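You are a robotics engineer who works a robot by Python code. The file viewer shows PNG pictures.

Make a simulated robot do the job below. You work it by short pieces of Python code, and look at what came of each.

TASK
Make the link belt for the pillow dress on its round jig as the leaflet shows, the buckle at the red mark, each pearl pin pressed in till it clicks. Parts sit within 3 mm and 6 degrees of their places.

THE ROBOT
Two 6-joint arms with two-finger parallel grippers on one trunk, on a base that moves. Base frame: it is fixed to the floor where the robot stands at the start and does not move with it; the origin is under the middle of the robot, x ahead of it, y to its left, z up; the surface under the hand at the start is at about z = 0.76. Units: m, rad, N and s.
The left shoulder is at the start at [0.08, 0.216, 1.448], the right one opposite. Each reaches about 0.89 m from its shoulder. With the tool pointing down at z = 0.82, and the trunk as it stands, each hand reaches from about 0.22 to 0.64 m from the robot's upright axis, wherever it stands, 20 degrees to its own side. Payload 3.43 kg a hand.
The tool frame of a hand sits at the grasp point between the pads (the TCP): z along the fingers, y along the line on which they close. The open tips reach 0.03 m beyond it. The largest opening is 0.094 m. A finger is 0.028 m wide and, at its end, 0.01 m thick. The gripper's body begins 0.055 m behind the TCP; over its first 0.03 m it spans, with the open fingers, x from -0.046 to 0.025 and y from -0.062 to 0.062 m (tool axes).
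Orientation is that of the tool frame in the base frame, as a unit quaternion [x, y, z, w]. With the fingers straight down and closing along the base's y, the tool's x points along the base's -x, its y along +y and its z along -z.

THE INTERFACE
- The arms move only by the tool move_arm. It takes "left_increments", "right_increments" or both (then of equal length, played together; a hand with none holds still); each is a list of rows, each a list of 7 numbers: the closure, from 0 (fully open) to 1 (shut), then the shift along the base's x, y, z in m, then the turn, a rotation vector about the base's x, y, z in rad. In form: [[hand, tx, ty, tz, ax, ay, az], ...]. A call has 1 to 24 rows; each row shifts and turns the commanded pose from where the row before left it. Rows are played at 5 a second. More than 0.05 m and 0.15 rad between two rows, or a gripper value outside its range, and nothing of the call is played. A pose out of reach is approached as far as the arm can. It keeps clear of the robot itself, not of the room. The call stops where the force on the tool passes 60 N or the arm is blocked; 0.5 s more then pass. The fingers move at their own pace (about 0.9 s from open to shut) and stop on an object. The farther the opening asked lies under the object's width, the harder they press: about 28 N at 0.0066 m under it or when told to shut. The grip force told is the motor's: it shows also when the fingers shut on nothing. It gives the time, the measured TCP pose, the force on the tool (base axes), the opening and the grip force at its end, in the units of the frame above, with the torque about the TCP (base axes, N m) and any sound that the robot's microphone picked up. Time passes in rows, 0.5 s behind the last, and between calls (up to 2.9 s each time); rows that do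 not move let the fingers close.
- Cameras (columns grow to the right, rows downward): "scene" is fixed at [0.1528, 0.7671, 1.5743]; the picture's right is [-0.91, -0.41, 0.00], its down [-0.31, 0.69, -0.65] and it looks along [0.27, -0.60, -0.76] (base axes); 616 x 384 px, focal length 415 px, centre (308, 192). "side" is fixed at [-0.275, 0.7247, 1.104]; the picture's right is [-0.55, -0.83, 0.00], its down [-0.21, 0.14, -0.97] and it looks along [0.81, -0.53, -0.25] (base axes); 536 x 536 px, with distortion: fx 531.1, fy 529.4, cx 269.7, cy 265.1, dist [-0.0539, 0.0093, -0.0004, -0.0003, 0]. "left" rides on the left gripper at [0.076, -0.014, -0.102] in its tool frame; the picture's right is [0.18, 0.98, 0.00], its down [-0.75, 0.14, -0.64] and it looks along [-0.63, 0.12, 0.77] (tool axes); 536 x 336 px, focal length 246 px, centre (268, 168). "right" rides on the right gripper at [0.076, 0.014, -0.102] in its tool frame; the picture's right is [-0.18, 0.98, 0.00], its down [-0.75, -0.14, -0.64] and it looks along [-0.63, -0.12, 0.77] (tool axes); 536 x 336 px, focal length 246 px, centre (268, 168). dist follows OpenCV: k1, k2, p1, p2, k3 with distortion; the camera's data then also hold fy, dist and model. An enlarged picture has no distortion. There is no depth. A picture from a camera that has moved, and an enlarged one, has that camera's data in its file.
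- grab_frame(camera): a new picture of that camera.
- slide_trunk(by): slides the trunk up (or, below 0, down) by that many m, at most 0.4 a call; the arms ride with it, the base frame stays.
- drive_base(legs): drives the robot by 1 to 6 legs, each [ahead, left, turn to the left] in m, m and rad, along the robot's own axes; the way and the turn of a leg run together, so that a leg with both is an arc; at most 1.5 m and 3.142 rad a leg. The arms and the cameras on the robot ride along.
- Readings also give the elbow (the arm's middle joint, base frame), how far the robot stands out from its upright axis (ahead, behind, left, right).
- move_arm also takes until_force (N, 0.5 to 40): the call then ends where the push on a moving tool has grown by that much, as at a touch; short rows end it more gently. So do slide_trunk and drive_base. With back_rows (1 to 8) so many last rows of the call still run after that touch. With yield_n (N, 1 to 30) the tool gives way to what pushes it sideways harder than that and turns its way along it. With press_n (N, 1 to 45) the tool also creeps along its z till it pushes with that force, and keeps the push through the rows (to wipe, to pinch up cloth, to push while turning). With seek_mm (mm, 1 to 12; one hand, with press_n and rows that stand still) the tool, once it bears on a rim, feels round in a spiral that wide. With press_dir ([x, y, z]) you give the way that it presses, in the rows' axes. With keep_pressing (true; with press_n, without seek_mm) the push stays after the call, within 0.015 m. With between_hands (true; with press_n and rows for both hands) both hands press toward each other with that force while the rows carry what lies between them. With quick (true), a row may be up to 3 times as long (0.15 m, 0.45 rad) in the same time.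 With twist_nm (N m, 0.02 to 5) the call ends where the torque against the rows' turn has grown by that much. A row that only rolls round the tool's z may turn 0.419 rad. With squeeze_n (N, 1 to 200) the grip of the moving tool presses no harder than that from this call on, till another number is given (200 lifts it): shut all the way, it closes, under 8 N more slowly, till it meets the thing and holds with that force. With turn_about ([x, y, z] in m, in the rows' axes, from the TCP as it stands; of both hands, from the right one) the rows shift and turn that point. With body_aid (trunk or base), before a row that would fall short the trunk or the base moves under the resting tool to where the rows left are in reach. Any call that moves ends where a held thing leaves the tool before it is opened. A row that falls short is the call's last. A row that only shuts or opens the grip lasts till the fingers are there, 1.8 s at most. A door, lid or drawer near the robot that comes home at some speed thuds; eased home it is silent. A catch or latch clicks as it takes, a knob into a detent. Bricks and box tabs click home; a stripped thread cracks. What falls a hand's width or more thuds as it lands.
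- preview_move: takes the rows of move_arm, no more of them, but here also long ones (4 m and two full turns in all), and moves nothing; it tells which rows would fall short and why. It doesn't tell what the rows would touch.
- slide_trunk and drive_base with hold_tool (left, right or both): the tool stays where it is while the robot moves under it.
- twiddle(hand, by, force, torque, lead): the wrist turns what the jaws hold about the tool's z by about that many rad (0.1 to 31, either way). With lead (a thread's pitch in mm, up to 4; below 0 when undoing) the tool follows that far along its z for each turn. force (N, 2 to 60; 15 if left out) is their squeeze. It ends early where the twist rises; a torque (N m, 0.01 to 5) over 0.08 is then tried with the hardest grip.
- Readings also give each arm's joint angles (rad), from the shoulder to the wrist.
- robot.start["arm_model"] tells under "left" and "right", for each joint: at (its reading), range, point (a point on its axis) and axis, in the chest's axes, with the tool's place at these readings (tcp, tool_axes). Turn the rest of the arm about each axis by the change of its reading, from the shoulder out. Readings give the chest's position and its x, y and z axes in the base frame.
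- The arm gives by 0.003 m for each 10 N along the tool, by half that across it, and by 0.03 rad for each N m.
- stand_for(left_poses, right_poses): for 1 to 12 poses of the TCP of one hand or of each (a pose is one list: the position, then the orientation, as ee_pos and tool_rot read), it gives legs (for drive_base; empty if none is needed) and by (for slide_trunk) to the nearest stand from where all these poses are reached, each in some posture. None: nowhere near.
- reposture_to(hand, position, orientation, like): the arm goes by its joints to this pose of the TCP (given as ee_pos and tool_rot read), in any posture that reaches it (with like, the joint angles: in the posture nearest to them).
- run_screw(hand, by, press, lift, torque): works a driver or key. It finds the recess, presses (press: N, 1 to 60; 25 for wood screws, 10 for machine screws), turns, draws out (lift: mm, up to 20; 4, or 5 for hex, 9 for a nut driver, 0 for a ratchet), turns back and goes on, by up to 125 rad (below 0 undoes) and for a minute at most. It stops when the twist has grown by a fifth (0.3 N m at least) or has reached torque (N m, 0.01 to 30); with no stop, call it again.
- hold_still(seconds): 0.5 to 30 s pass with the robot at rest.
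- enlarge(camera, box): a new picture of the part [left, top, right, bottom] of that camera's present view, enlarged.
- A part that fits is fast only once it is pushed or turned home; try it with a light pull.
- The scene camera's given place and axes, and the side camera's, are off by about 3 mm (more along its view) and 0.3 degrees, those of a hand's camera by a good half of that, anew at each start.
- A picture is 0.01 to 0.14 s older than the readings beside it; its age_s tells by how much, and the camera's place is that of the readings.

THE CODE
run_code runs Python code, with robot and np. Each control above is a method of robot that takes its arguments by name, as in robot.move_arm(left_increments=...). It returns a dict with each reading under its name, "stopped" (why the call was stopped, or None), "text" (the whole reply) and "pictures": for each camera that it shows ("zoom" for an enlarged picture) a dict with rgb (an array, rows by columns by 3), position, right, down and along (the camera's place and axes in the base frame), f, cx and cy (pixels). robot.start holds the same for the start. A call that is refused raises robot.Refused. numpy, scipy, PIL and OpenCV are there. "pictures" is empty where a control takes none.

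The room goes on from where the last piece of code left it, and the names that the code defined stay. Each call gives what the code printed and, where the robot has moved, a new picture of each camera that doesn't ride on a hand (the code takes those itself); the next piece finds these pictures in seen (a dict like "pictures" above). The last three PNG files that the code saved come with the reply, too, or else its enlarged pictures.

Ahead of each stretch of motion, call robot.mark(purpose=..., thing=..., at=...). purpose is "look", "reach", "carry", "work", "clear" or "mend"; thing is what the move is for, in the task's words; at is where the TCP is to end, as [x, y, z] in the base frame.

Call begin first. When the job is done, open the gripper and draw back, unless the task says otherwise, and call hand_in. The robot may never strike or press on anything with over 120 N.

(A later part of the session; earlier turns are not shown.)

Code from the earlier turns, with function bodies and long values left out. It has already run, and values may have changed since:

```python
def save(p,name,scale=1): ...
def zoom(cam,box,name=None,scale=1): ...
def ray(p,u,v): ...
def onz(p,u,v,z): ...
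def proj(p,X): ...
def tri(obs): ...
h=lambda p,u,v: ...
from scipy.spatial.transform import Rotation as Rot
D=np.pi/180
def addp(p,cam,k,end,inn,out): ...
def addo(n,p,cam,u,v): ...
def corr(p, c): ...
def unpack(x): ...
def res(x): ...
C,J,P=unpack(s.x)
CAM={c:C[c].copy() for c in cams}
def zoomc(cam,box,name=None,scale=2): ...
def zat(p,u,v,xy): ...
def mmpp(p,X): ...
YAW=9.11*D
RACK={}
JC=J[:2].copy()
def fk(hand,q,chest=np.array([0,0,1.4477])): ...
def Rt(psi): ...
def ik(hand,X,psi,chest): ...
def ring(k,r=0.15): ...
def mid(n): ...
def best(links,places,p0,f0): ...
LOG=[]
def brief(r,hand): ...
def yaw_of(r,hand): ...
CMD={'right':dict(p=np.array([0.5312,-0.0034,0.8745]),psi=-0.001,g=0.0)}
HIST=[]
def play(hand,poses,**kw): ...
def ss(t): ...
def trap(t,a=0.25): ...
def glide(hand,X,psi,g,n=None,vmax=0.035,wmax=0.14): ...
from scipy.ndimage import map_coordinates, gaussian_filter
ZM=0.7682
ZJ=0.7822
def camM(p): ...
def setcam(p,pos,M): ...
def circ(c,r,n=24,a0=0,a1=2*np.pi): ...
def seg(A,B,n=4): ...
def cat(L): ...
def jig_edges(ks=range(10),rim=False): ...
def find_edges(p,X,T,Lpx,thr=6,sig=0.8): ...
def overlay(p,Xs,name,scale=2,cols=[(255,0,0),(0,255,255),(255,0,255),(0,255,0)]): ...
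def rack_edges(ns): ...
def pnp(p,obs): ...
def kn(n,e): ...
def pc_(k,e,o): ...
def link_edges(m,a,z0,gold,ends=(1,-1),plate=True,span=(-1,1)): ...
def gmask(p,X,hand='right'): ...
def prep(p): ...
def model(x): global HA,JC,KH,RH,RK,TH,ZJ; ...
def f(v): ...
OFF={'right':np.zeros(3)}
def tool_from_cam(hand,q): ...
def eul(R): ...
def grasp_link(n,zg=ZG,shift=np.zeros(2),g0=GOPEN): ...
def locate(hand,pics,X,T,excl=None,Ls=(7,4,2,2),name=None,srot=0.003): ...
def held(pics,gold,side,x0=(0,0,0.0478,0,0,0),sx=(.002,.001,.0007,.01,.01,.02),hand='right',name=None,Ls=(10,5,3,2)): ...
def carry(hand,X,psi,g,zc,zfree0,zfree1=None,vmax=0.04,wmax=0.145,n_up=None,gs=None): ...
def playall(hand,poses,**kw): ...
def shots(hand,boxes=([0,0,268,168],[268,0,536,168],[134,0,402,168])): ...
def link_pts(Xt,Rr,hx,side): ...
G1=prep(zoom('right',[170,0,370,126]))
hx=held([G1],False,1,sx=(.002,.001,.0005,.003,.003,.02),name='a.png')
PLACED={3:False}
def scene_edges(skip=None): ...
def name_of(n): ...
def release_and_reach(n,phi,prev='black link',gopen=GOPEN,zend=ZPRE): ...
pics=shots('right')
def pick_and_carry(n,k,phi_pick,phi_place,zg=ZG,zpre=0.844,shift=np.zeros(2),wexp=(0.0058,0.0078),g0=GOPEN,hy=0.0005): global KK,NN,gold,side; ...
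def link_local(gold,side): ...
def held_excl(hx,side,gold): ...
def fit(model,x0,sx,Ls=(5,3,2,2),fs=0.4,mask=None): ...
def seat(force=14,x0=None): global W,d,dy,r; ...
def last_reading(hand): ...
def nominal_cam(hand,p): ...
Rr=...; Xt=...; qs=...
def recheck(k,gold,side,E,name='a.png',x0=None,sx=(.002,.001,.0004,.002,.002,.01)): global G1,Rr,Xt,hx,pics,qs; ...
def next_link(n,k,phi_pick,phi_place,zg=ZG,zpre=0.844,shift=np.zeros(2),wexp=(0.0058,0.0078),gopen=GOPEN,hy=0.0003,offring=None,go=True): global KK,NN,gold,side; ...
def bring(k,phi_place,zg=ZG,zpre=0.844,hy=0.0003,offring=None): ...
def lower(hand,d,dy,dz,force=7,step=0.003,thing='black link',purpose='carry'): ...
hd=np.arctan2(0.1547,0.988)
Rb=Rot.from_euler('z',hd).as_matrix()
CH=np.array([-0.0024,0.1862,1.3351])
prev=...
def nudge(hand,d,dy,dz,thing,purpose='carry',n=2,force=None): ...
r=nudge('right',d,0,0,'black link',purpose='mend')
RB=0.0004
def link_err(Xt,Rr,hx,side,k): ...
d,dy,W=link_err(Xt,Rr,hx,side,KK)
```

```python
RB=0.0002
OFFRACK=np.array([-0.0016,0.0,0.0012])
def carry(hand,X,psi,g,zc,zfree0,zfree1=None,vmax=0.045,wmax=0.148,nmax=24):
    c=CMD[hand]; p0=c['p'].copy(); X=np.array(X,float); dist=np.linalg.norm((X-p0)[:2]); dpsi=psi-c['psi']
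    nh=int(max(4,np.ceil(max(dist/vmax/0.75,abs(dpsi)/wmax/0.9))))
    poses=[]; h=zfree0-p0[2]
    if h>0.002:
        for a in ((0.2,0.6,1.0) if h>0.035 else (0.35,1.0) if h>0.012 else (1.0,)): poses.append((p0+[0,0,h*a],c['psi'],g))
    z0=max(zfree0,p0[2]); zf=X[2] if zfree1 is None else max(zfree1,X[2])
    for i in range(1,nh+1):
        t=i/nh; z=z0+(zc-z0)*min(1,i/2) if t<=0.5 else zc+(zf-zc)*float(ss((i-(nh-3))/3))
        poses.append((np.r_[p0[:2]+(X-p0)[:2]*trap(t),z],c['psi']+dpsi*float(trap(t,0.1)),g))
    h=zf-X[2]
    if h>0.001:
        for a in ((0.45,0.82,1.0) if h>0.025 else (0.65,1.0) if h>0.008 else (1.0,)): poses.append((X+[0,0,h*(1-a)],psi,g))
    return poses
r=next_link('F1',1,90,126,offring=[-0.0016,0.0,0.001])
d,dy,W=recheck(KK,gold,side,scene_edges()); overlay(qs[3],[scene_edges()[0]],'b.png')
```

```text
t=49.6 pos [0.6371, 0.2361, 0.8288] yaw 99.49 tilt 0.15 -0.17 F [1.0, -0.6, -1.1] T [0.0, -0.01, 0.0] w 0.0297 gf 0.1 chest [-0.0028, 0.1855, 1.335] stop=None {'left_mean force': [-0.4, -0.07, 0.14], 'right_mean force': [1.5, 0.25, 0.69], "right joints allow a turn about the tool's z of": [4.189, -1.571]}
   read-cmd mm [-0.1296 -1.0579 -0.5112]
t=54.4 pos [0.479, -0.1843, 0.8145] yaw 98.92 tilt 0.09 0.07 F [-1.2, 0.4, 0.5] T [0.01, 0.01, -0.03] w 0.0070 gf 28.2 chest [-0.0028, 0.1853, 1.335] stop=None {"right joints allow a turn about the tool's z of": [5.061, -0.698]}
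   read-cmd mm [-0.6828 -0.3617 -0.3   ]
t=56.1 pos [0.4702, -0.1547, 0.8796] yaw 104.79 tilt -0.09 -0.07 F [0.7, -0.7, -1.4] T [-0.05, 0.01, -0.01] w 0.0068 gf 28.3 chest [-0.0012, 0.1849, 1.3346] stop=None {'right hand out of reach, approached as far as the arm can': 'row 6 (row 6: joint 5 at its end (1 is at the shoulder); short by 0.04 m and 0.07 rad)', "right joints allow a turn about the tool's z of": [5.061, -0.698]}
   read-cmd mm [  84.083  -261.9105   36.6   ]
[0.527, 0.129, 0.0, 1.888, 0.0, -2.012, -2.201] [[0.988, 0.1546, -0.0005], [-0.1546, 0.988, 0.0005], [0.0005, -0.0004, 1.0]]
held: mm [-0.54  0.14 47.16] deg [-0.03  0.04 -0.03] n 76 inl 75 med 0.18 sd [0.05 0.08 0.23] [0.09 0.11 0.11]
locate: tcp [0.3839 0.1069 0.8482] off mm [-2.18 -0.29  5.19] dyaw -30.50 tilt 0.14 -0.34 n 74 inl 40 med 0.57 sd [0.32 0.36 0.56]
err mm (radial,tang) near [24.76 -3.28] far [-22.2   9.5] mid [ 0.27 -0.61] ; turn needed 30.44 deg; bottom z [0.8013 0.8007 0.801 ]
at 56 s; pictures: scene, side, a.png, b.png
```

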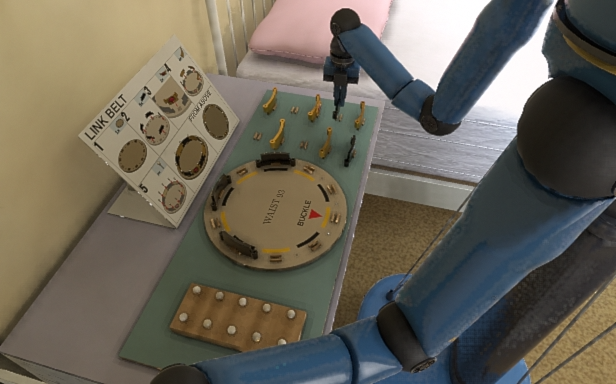

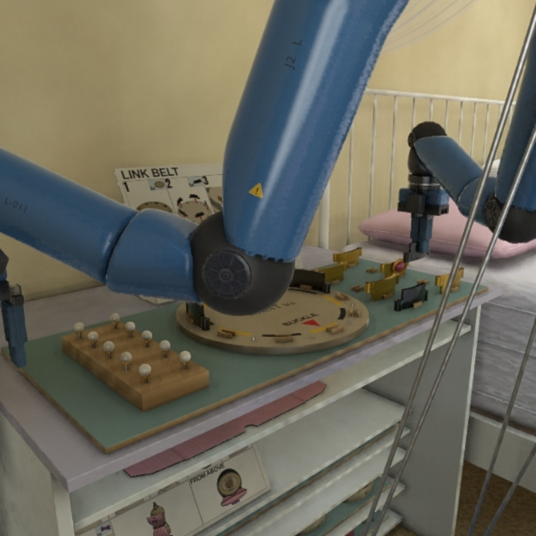

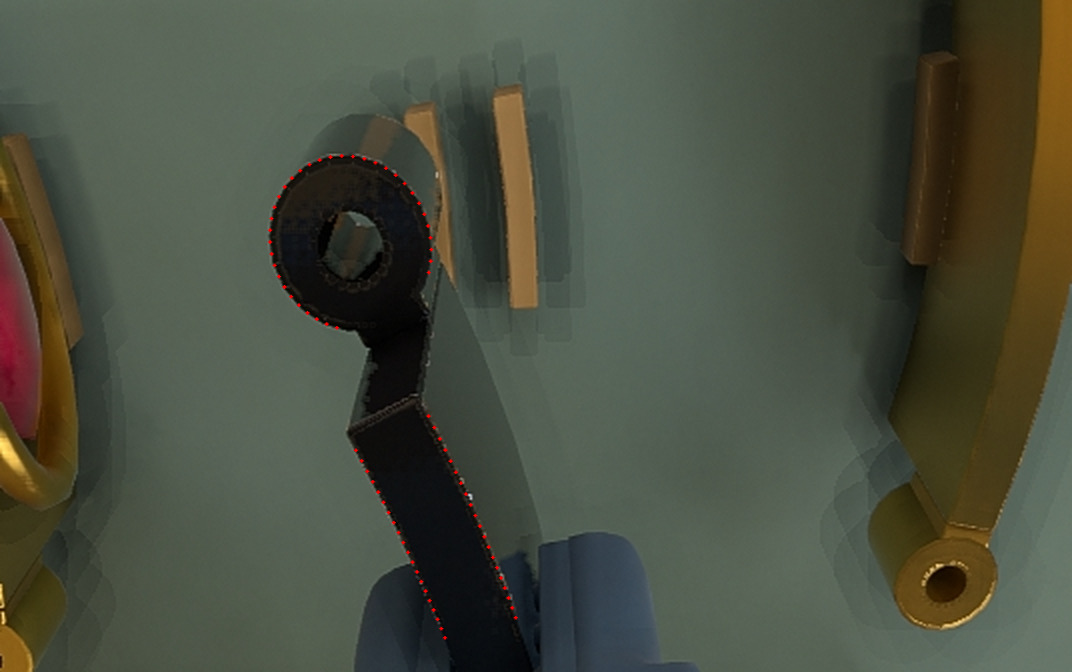

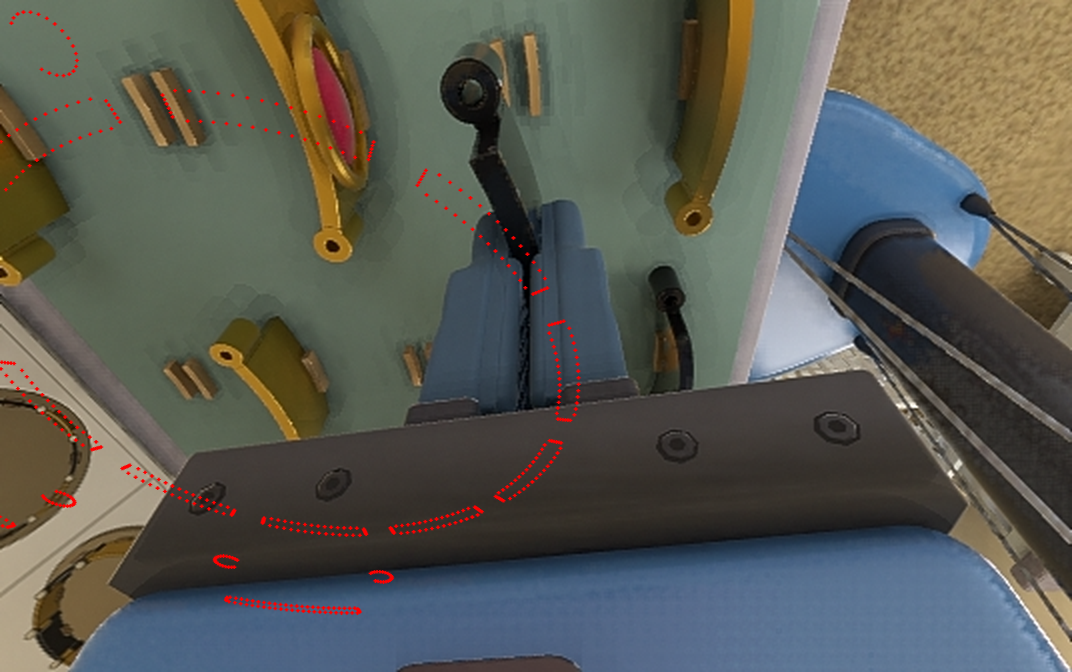

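```python
print(r['text'][:400])
from scipy.optimize import brentq
def planar(q2,q4):
    X,_,_=fk('left',[0,q2,0,q4,0,-(q2+q4),0],np.zeros(3)); return X[0]-0.0797,-X[2]
tab=np.array([planar(q2,1.995-q2) for q2 in np.linspace(-0.55,1.3,38)])
for a in tab[::2]: print(np.round(a,3),'zmax',round(1.335-a[1],3))
SH=CH[:2]+Rb[:2,:2]@[0.0797,-0.2158]; print(SH)
for n in RACK: print(n,round(np.linalg.norm(mid(n)-SH),3),end='; ')
for k in range(10): print(k,round(np.linalg.norm(ring(k)-SH),3),end='; ')
CMD['right']['p']=np.array(r['right_ee_pos']); CMD['right']['psi']=yaw_of(r,'right')
OFF['right']=np.array([-0.0012,0.0,0.0005])
Xt,Rr,qs=locate('right',pics,*scene_edges(),srot=0.003,excl=held_excl(hx,side,gold)); overlay(qs[3],[scene_edges()[0]],'b.png')
```

```text
clock: 56.1
left_ee_pos: [0.3394, 0.7124, 0.8743]
left_tool_rot: [-0.078, 0.997, -0.001, 0.0]
left_wrist_force: [0.0, 0.0, -0.9]
left_ft_torque: [0.02, -0.03, 0.01]
left_gripper_width: 0.0939
left_gripper_force: 0.0
left_joint angles: [0.641, 0.216, 0.0, 1.758, 0.0, -1.974, -0.641]
left_elbow: [0.1217, 0.4916, 0.9918]
right_ee_pos: [0.4702, -0.1547, 0.8796]
right_tool_rot: [0.792, -0.61, 0.001, 0.
[0.147 0.436] zmax 0.899
[0.18 0.45] zmax 0.885
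[0.215 0.461] zmax 0.874
[0.251 0.468] zmax 0.867
[0.287 0.472] zmax 0.863
[0.324 0.472] zmax 0.863
[0.36  0.468] zmax 0.867
[0.395 0.461] zmax 0.874
[0.43 0.45] zmax 0.885
[0.464 0.435] zmax 0.9
[0.496 0.418] zmax 0.917
[0.526 0.397] zmax 0.938
[0.553 0.374] zmax 0.961
[0.579 0.348] zmax 0.987
[0.601 0.319] zmax 1.016
[0.621 0.288] zmax 1.047
[0.637 0.256] zmax 1.079
[0.651 0.222] zmax 1.113
[0.66  0.187] zmax 1.148
[ 0.1097 -0.0147]
N0 0.279; F0 0.349; N1 0.346; F1 0.405; N2 0.415; F2 0.465; N3 0.483; F3 0.527; N4 0.553; F4 0.591; 0 0.309; 1 0.3; 2 0.366; 3 0.459; 4 0.539; 5 0.585; 6 0.59; 7 0.552; 8 0.478; 9 0.385; locate: tcp [ 0.4685 -0.1547  0.8796] off mm [-1.75 -0.03 -0.04] dyaw 0.06 tilt -0.14 0.07 n 564 inl 510 med 0.21 sd [0.1  0.14 0.07]
at 56 s; pictures: b.png
```

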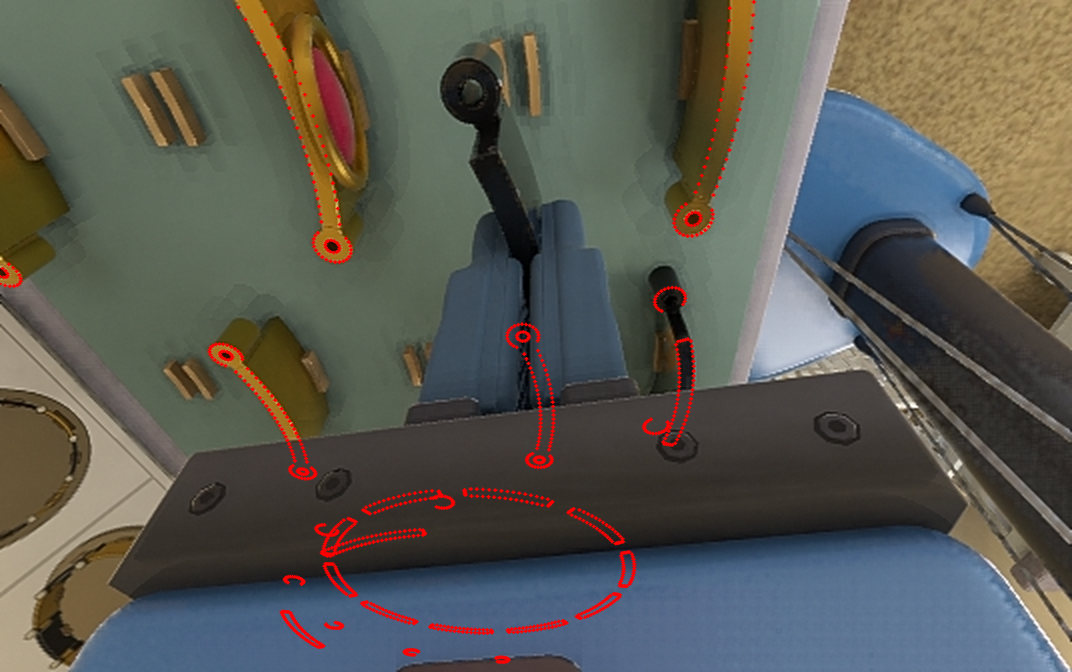

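```python
def rows_of(hand,poses):
    c=CMD[hand]; rows=[]; p=c['p'].copy(); psi=c['psi']
    for X,ps_,g in poses:
        X=np.array(X,float); rows.append([float(np.clip(g,0,1)),*map(float,X-p),0.,0.,float(ps_-psi)]); p=X; psi=ps_
    return rows
def check_path(hand,poses):
    r_=LOG[-1]; Rb=np.array(r_['chest axes']).T; CH=np.array(r_['chest position']); hd=np.arctan2(Rb[1,0],Rb[0,0]); Q=[]
    for X,ps_,g in poses:
        q,e,_=ik(hand,Rb.T@(np.array(X)-CH),ps_-hd,np.zeros(3)); Q.append(np.r_[q,e])
    Q=np.array(Q); ok=Q[:,7].max()<3e-4 and Q[:,5].min()>-1.998 and abs(Q[:,6]).max()<2.9 and Q[:,3].min()>0.3 and Q[:,3].max()<2.5
    assert ok,('path not ok',Q[:,7].max(),Q[:,5].min(),abs(Q[:,6]).max(),Q[:,3].min(),Q[:,3].max())
def playall(hand,poses,**kw):
    check_path(hand,poses)
    while poses:
        n=len(poses) if len(poses)<=24 else (len(poses)+1)//2 if len(poses)>28 else 24
        r=play(hand,poses[:n],**kw); poses=poses[n:]
        assert 'out of reach' not in r['text']
        if r['stopped']: break
    return r
robot.mark(purpose='carry',thing='black link',at=[*map(float,ring(1)),0.83])
r=robot.slide_trunk(by=0.027,hold_tool='right'); LOG.append(r); brief(r,'right'); print(r['right_joint angles'])
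CMD['right']['p']=np.array(r['right_ee_pos']); CMD['right']['psi']=yaw_of(r,'right')
pics=shots('right')
Xt,Rr,qs=locate('right',pics,*scene_edges(),srot=0.003,excl=held_excl(hx,side,gold))
OFF['right']=Xt-CMD['right']['p']
tgt=np.r_[ring(1),0.844]-OFF['right']
poses=carry('right',tgt,YAW+126*D,1.0,0.879,0.86,0.866)
print(robot.preview_move(right_increments=rows_of('right',poses))['text'])
r=playall('right',poses); print(r['right_joint angles'])
d,dy,W=recheck(KK,gold,side,scene_edges()); overlay(qs[3],[scene_edges()[0]],'b.png')
```

```text
t=57.2 pos [0.4699, -0.1535, 0.8793] yaw 104.79 tilt -0.18 -0.14 F [-0.7, -1.2, -0.6] T [-0.01, 0.01, 0.0] w 0.0068 gf 27.9 chest [-0.0025, 0.1857, 1.3611] stop=None 
[0.525, 0.106, 0.0, 1.829, 0.0, -1.93, -2.199]
locate: tcp [ 0.4684 -0.1539  0.8794] off mm [-1.49 -0.37  0.1 ] dyaw 0.02 tilt -0.14 0.05 n 548 inl 485 med 0.22 sd [0.1  0.14 0.07]
every row is in reach
t=60.0 pos [0.3858, 0.1067, 0.8432] yaw 135.33 tilt -0.47 -0.07 F [-0.7, 0.1, 0.5] T [0.01, -0.01, -0.01] w 0.0068 gf 28.3 chest [-0.0029, 0.1858, 1.3611] stop=None {"right joints allow a turn about the tool's z of": [4.887, -1.047]}
   read-cmd mm [ 0.0085 -0.6714 -0.7023]
[-0.26, -0.147, 0.0, 1.991, -0.003, -1.84, -1.948]
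held: mm [-0.61 -0.   47.7 ] deg [ 0.07 -0.01  0.11] n 76 inl 71 med 0.30 sd [0.05 0.1  0.28] [0.11 0.11 0.13]
locate: tcp [0.3838 0.1063 0.8451] off mm [-1.97 -1.04  1.18] dyaw 0.20 tilt -0.39 -0.24 n 127 inl 110 med 0.19 sd [0.29 0.62 0.59]
err mm (radial,tang) near [ 0.39 -0.14] far [ 0.58 -0.13] mid [ 0.49 -0.12] ; turn needed -0.12 deg; bottom z [0.7978 0.7971 0.7974]
at 60 s; pictures: scene, side, a.png, b.png
```

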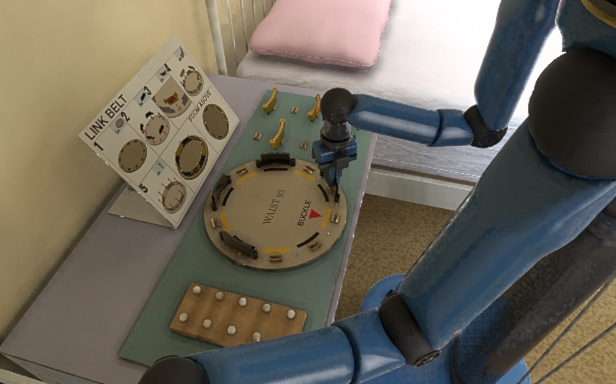

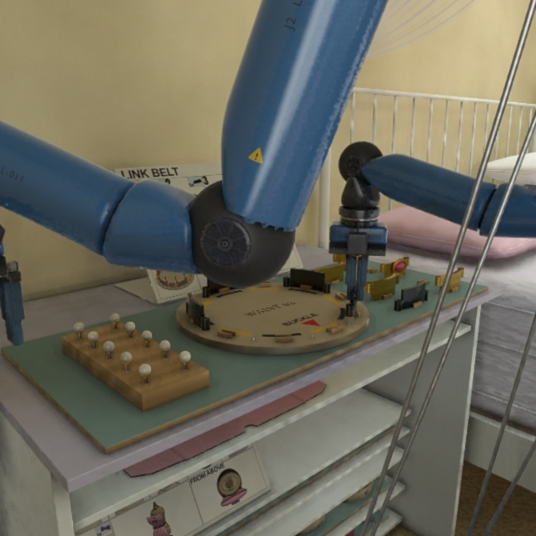

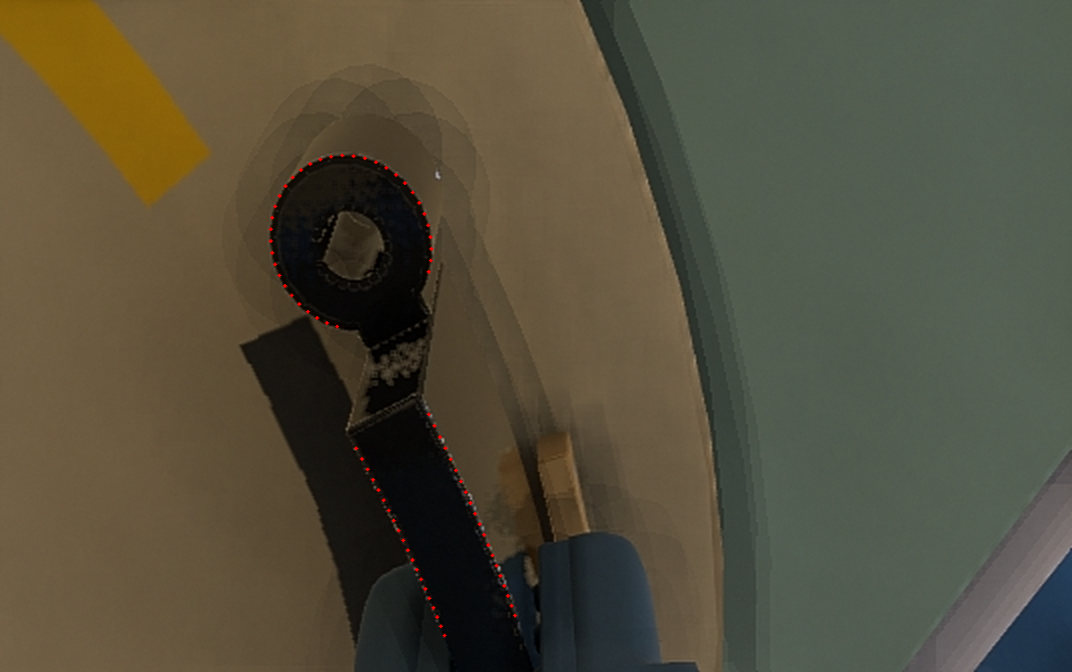

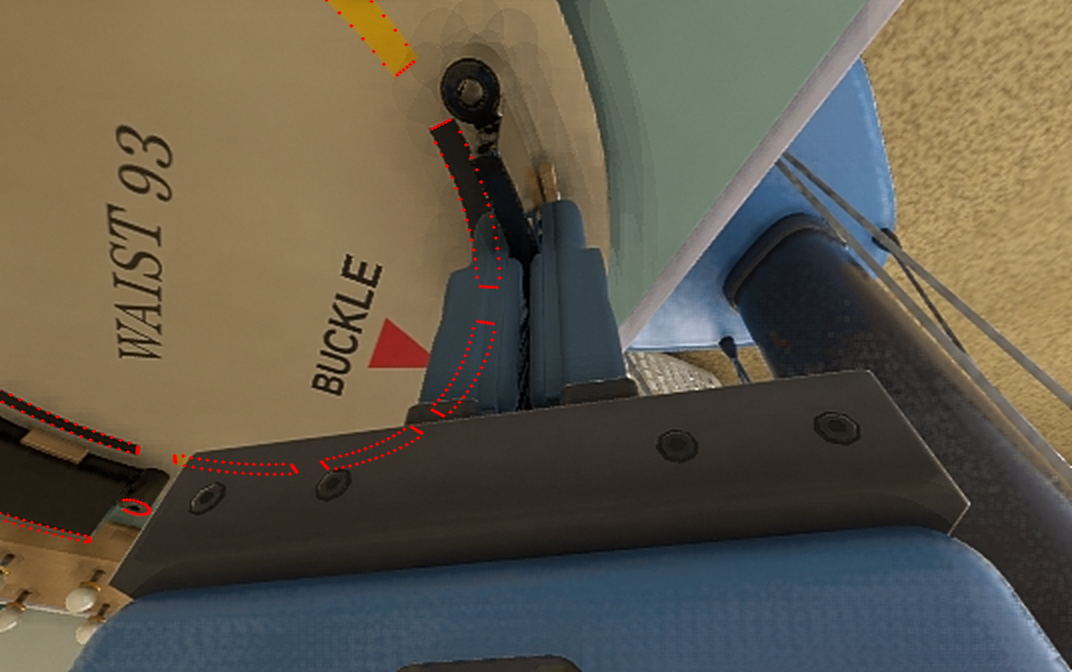

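```python
W[:,2]-=0.0004
seat(force=12)
V=zoomc('side',[325,285,375,335],'c.png')
```

```text
t=61.9 pos [0.3874, 0.1071, 0.8367] yaw 135.33 tilt -0.47 -0.07 F [0.7, -0.5, 0.7] T [0.01, 0.04, 0.0] w 0.0068 gf 28.6 chest [-0.0028, 0.1859, 1.361] stop=stopped in row 7 (right hand): the force on the tool changed by as much as was asked; the commanded pose now lies on the row's line, as far along as the tool got {"right joints allow a turn about the tool's z of": [4.887, -1.047], 'stopped in row 7 (right hand)': "the force on the tool changed by as much as was asked; the commanded pose now lies on the row's line, as far along as the tool got"}
   read-cmd mm [ 1.1799 -0.5311  8.4323]
    stopped in row 7 (right hand): the force on the tool changed by as much as was asked; the commanded pose now lies on the row's line, as far along as the tool got
[-0.26, -0.147, 0.0, 1.972, -0.003, -1.819, -1.948] [[0.988, 0.1547, -0.0001], [-0.1547, 0.988, -0.0001], [0.0001, 0.0001, 1.0]]
held: mm [-0.59  0.   47.6 ] deg [ 0.07 -0.01  0.11] n 76 inl 72 med 0.25 sd [0.05 0.09 0.27] [0.1  0.11 0.12]
locate: tcp [0.3847 0.1066 0.8383] off mm [-1.55 -1.03  2.64] dyaw 0.33 tilt -0.43 -0.18 n 128 inl 111 med 0.19 sd [0.26 0.59 0.56]
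err mm (radial,tang) near [-0.45  0.29] far [-0.24  0.29] mid [-0.35  0.31] ; turn needed -0.13 deg; bottom z [0.7911 0.7904 0.7907]
at 62 s; pictures: scene, side, a.png, c.png
```

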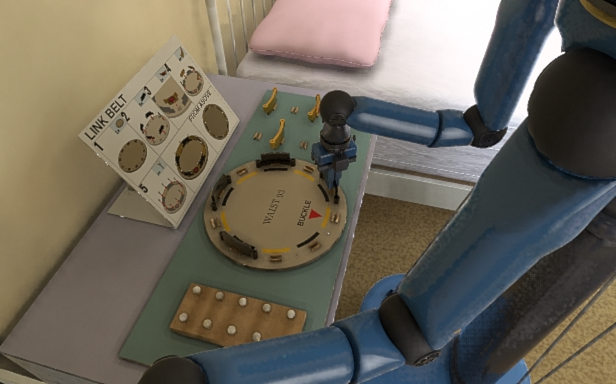

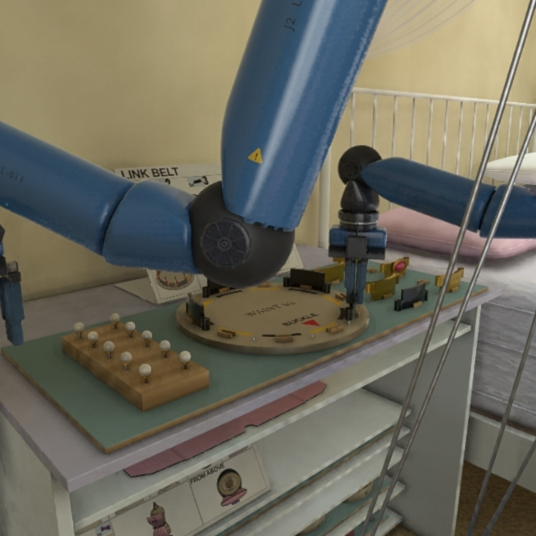

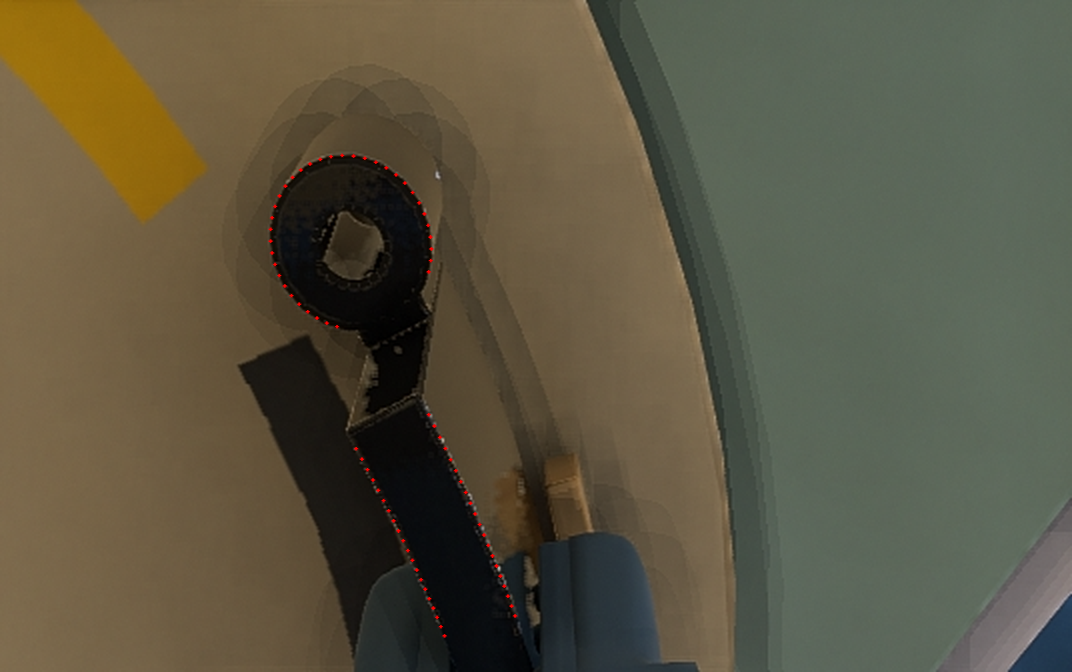

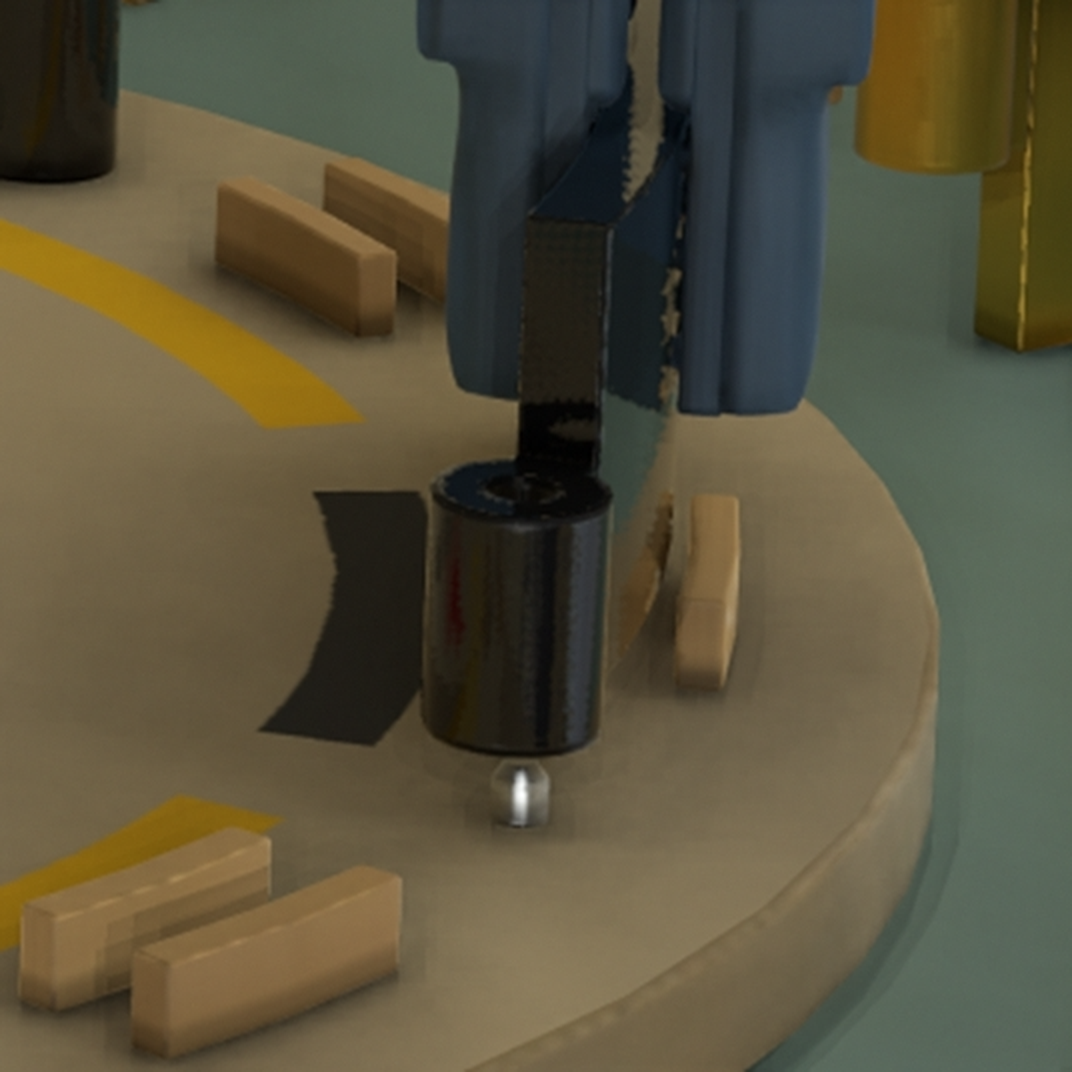

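```python
JP=dict(r_in=0.125,r_out=0.134,pa=14*D,b1=0.1418,b2=0.1458,b3=0.1542,b4=0.1582,ba=4.85*D,bh=0.008,rim=0.175)
def paint_edges(ks=range(10)):
    L=[]
    for k in ks:
        a=J[3]+k*36*D
        for r in (JP['r_in'],JP['r_out']): L.append(circ([*JC,ZJ],r,18,a-13*D,a+13*D))
        for e in (1,-1):
            u=np.array([np.cos(a+e*JP['pa']),np.sin(a+e*JP['pa'])]); L.append(seg([*(JC+0.125*u),ZJ],[*(JC+0.134*u),ZJ],7))
    return cat(L)
def block_edges(cam,ks=range(10)):
    """outline edges of the blocks as seen from cam"""
    L=[]
    for k in ks:
        a=J[3]+k*36*D; er=np.array([np.cos(a),np.sin(a)]); rad=(cam[:2]-ring(k))@er
        for ra,rb in (('b1','b2'),('b3','b4')):
            for nm,sg in ((ra,-1),(rb,1)):
                L.append(circ([*JC,ZJ+JP['bh']],JP[nm],8,a-4.3*D,a+4.3*D))
            for e in (1,-1):
                u=np.array([np.cos(a+e*JP['ba']),np.sin(a+e*JP['ba'])]); L.append(seg([*(JC+JP[ra]*u),ZJ+JP['bh']],[*(JC+JP[rb]*u),ZJ+JP['bh']],2))
    return cat(L)
def cyl_sil(cam,c,r,z0,z1,n=5):
    v=np.array(c)-cam[:2]; v/=np.linalg.norm(v); w=np.array([-v[1],v[0]])
    return cat([seg([*(c+s*r*w),z0],[*(c+s*r*w),z1],n) for s in (1,-1)])
SIDEP=[zoom('side',[x0,y0,x0+72,y0+72]) for x0,y0 in ((172,280),(235,280),(298,280))]
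SCENEP=[zoom('scene',[x0,y0,x0+88,y0+55]) for x0 in (200,265) for y0 in (150,190,222)]
for p in SIDEP+SCENEP: p['_sm0.8']=gaussian_filter(p['rgb'].astype(float),(0.8,0.8,0))
free=[k+0.5 for k in range(10) if k not in PLACED and (k+1)%10 not in PLACED]
print(free)
def modelF(x):
    JP['r_in'],JP['r_out'],JP['pa']=x[12:15]; out=[]
    for ps_,c in ((SIDEP,x[:6]),(SCENEP,x[6:12])):
        q=[corr(p,c) for p in ps_]; cam=q[0]['position']
        E=cat([paint_edges()]+[cyl_sil(cam,ring(k),x[15],ZJ+0.0005,ZJ+0.003,8) for k in free]+[link_edges(mid(n),YAW+np.pi,ZM,True,plate=False) for n in ('N1','N3')])
        out+=[(p,*E) for p in q]
    return out
x0=np.r_[CAM['side'],CAM['scene'],0.125,0.134,14*D,0.0023]
x,info=fit(modelF,x0,np.r_[[.001,.001,.002,.002,.002,.002]*2,.0001,.0001,.002,.0002],Ls=(6,4,2,2))
ms=modelF(x); print(info['n'],info['inl'],info['med']); print(x[:3]*1000,x[3:6]/D,x[6:9]*1000,x[9:12]/D,x[12:]*1000,x[14]/D)
XFIX=x.copy()
overlay(ms[2][0],[ms[2][1],block_edges(ms[2][0]['position'])[0]],'a.png'); overlay(ms[8][0],[ms[8][1],block_edges(ms[8][0]['position'])[0]],'b.png')
q=setcam(G1,qs[0]['position'],camM(qs[0])); overlay(q,[paint_edges()[0],block_edges(q['position'],[1])[0],circ([*JC,ZJ],0.175,400)[0]],'c.png')
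```

```text
[0.5, 1.5, 8.5, 9.5]
1292 1168 0.21992776416204612
[-1.2858  0.2779 -6.4734] [0.0353 0.1321 0.0273] [-3.0137  0.6025 -6.9506] [ 0.4018  0.0073 -0.0053] [124.9745 134.5225 244.9368   1.7748] 14.033846357048668
at 62 s; pictures: a.png, b.png, c.png
```

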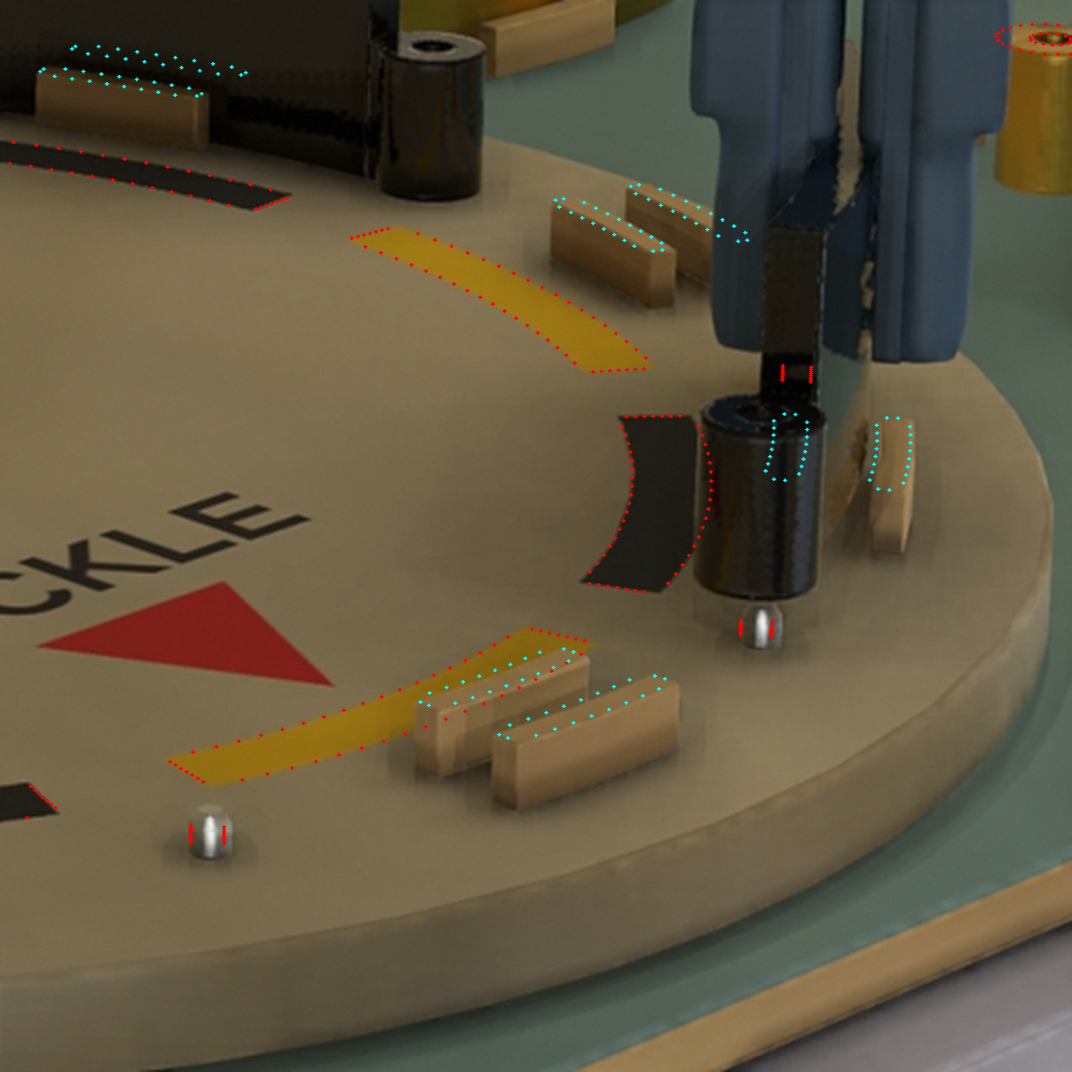

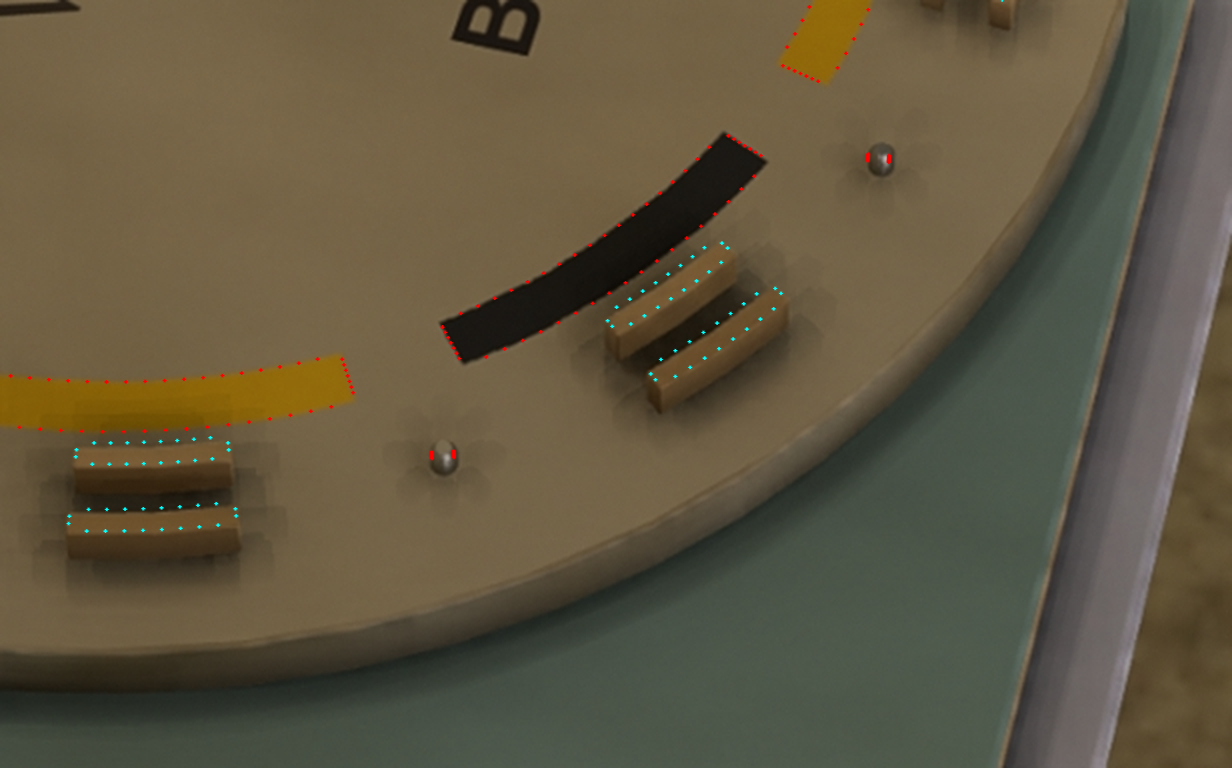

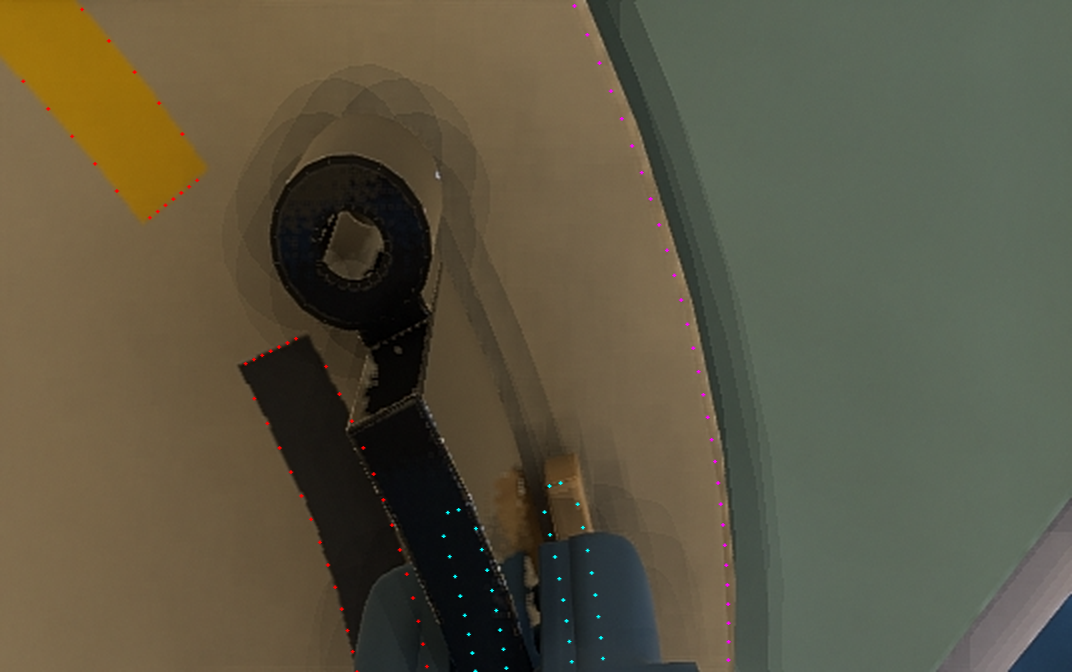

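```python
def block_edges(cam,ks=range(10)):
    L=[]
    for k in ks:
        a=J[3]+k*36*D; er=np.array([np.cos(a),np.sin(a)]); et=np.array([-er[1],er[0]]); v=cam[:2]-ring(k); sr=np.sign(v@er); st=np.sign(v@et)
        pol=lambda r,t,z: np.r_[JC+r*np.array([np.cos(t),np.sin(t)]),z]
        for ra,rb in (('b1','b2'),('b3','b4')):
            near,far=(rb,ra) if sr>0 else (ra,rb)
            L.append(circ([*JC,ZJ+JP['bh']],JP[far],8,a-4.3*D,a+4.3*D))
            L.append(circ([*JC,ZJ+JP['bh']],JP[near],8,a-4.3*D,a+4.3*D))
            L.append(circ([*JC,ZJ],JP[near],8,a-4.3*D,a+4.3*D))
            L.append(seg(pol(JP[far],a+st*JP['ba'],ZJ),pol(JP[far],a+st*JP['ba'],ZJ+JP['bh']),5))
            L.append(seg(pol(JP[near],a-st*JP['ba'],ZJ),pol(JP[near],a-st*JP['ba'],ZJ+JP['bh']),5))
    return cat(L)
def modelF(x):
    JP['r_in'],JP['r_out'],JP['pa']=x[12:15]; g_,t_=x[15:17]; JP['b1'],JP['b2'],JP['b3'],JP['b4']=0.15-g_-t_,0.15-g_,0.15+g_,0.15+g_+t_; JP['ba'],JP['bh']=x[17:19]; out=[]
    for ps_,c in ((SIDEP,x[:6]),(SCENEP,x[6:12])):
        q=[corr(p,c) for p in ps_]; cam=q[0]['position']
        E=cat([paint_edges(),block_edges(cam,[0,2,4,6,8,9])]+[link_edges(mid(n),YAW+np.pi,ZM,True,plate=False) for n in ('N1','N3')])
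        out+=[(p,*E) for p in q]
    return out
x0=np.r_[CAM['side'],CAM['scene'],0.1246,0.1341,14*D,0.0042,0.004,4.9*D,0.0078]
x0[:12]=0.5*(x0[:12]+XFIX[:12])
x,info=fit(modelF,x0,np.r_[[.002,.002,.004,.003,.003,.003]*2,.001,.001,.002,.0005,.0005,.004,.0005],Ls=(6,4,2,2,2))
ms=modelF(x); print(info['n'],info['inl'],info['med']); print(x[:3]*1000,x[3:6]/D,x[6:9]*1000,x[9:12]/D,x[12:]*1000,x[14]/D,x[17]/D); print(info['sd'][12:]*1000)
XFIX=x.copy()
stE=lambda cam: cat([cyl_sil(cam,ring(k),0.0023,ZJ+0.0005,ZJ+0.003,4) for k in free])[0]
overlay(ms[2][0],[ms[2][1],stE(ms[2][0]['position'])],'a.png'); overlay(ms[8][0],[ms[8][1],stE(ms[8][0]['position'])],'b.png')
```

```text
1937 1690 0.24613629093225176
[-1.3468  0.6539 -2.5351] [0.0384 0.1382 0.0337] [-3.4533  0.8808 -2.878 ] [0.4102 0.015  0.0006] [124.4827 133.9996 244.8488   4.1449   3.8602  86.2494   7.7788] 14.028805574328215 4.941726147891497
[0.0157 0.0169 0.1072 0.0166 0.0259 0.1448 0.0169]
at 62 s; pictures: a.png, b.png
```

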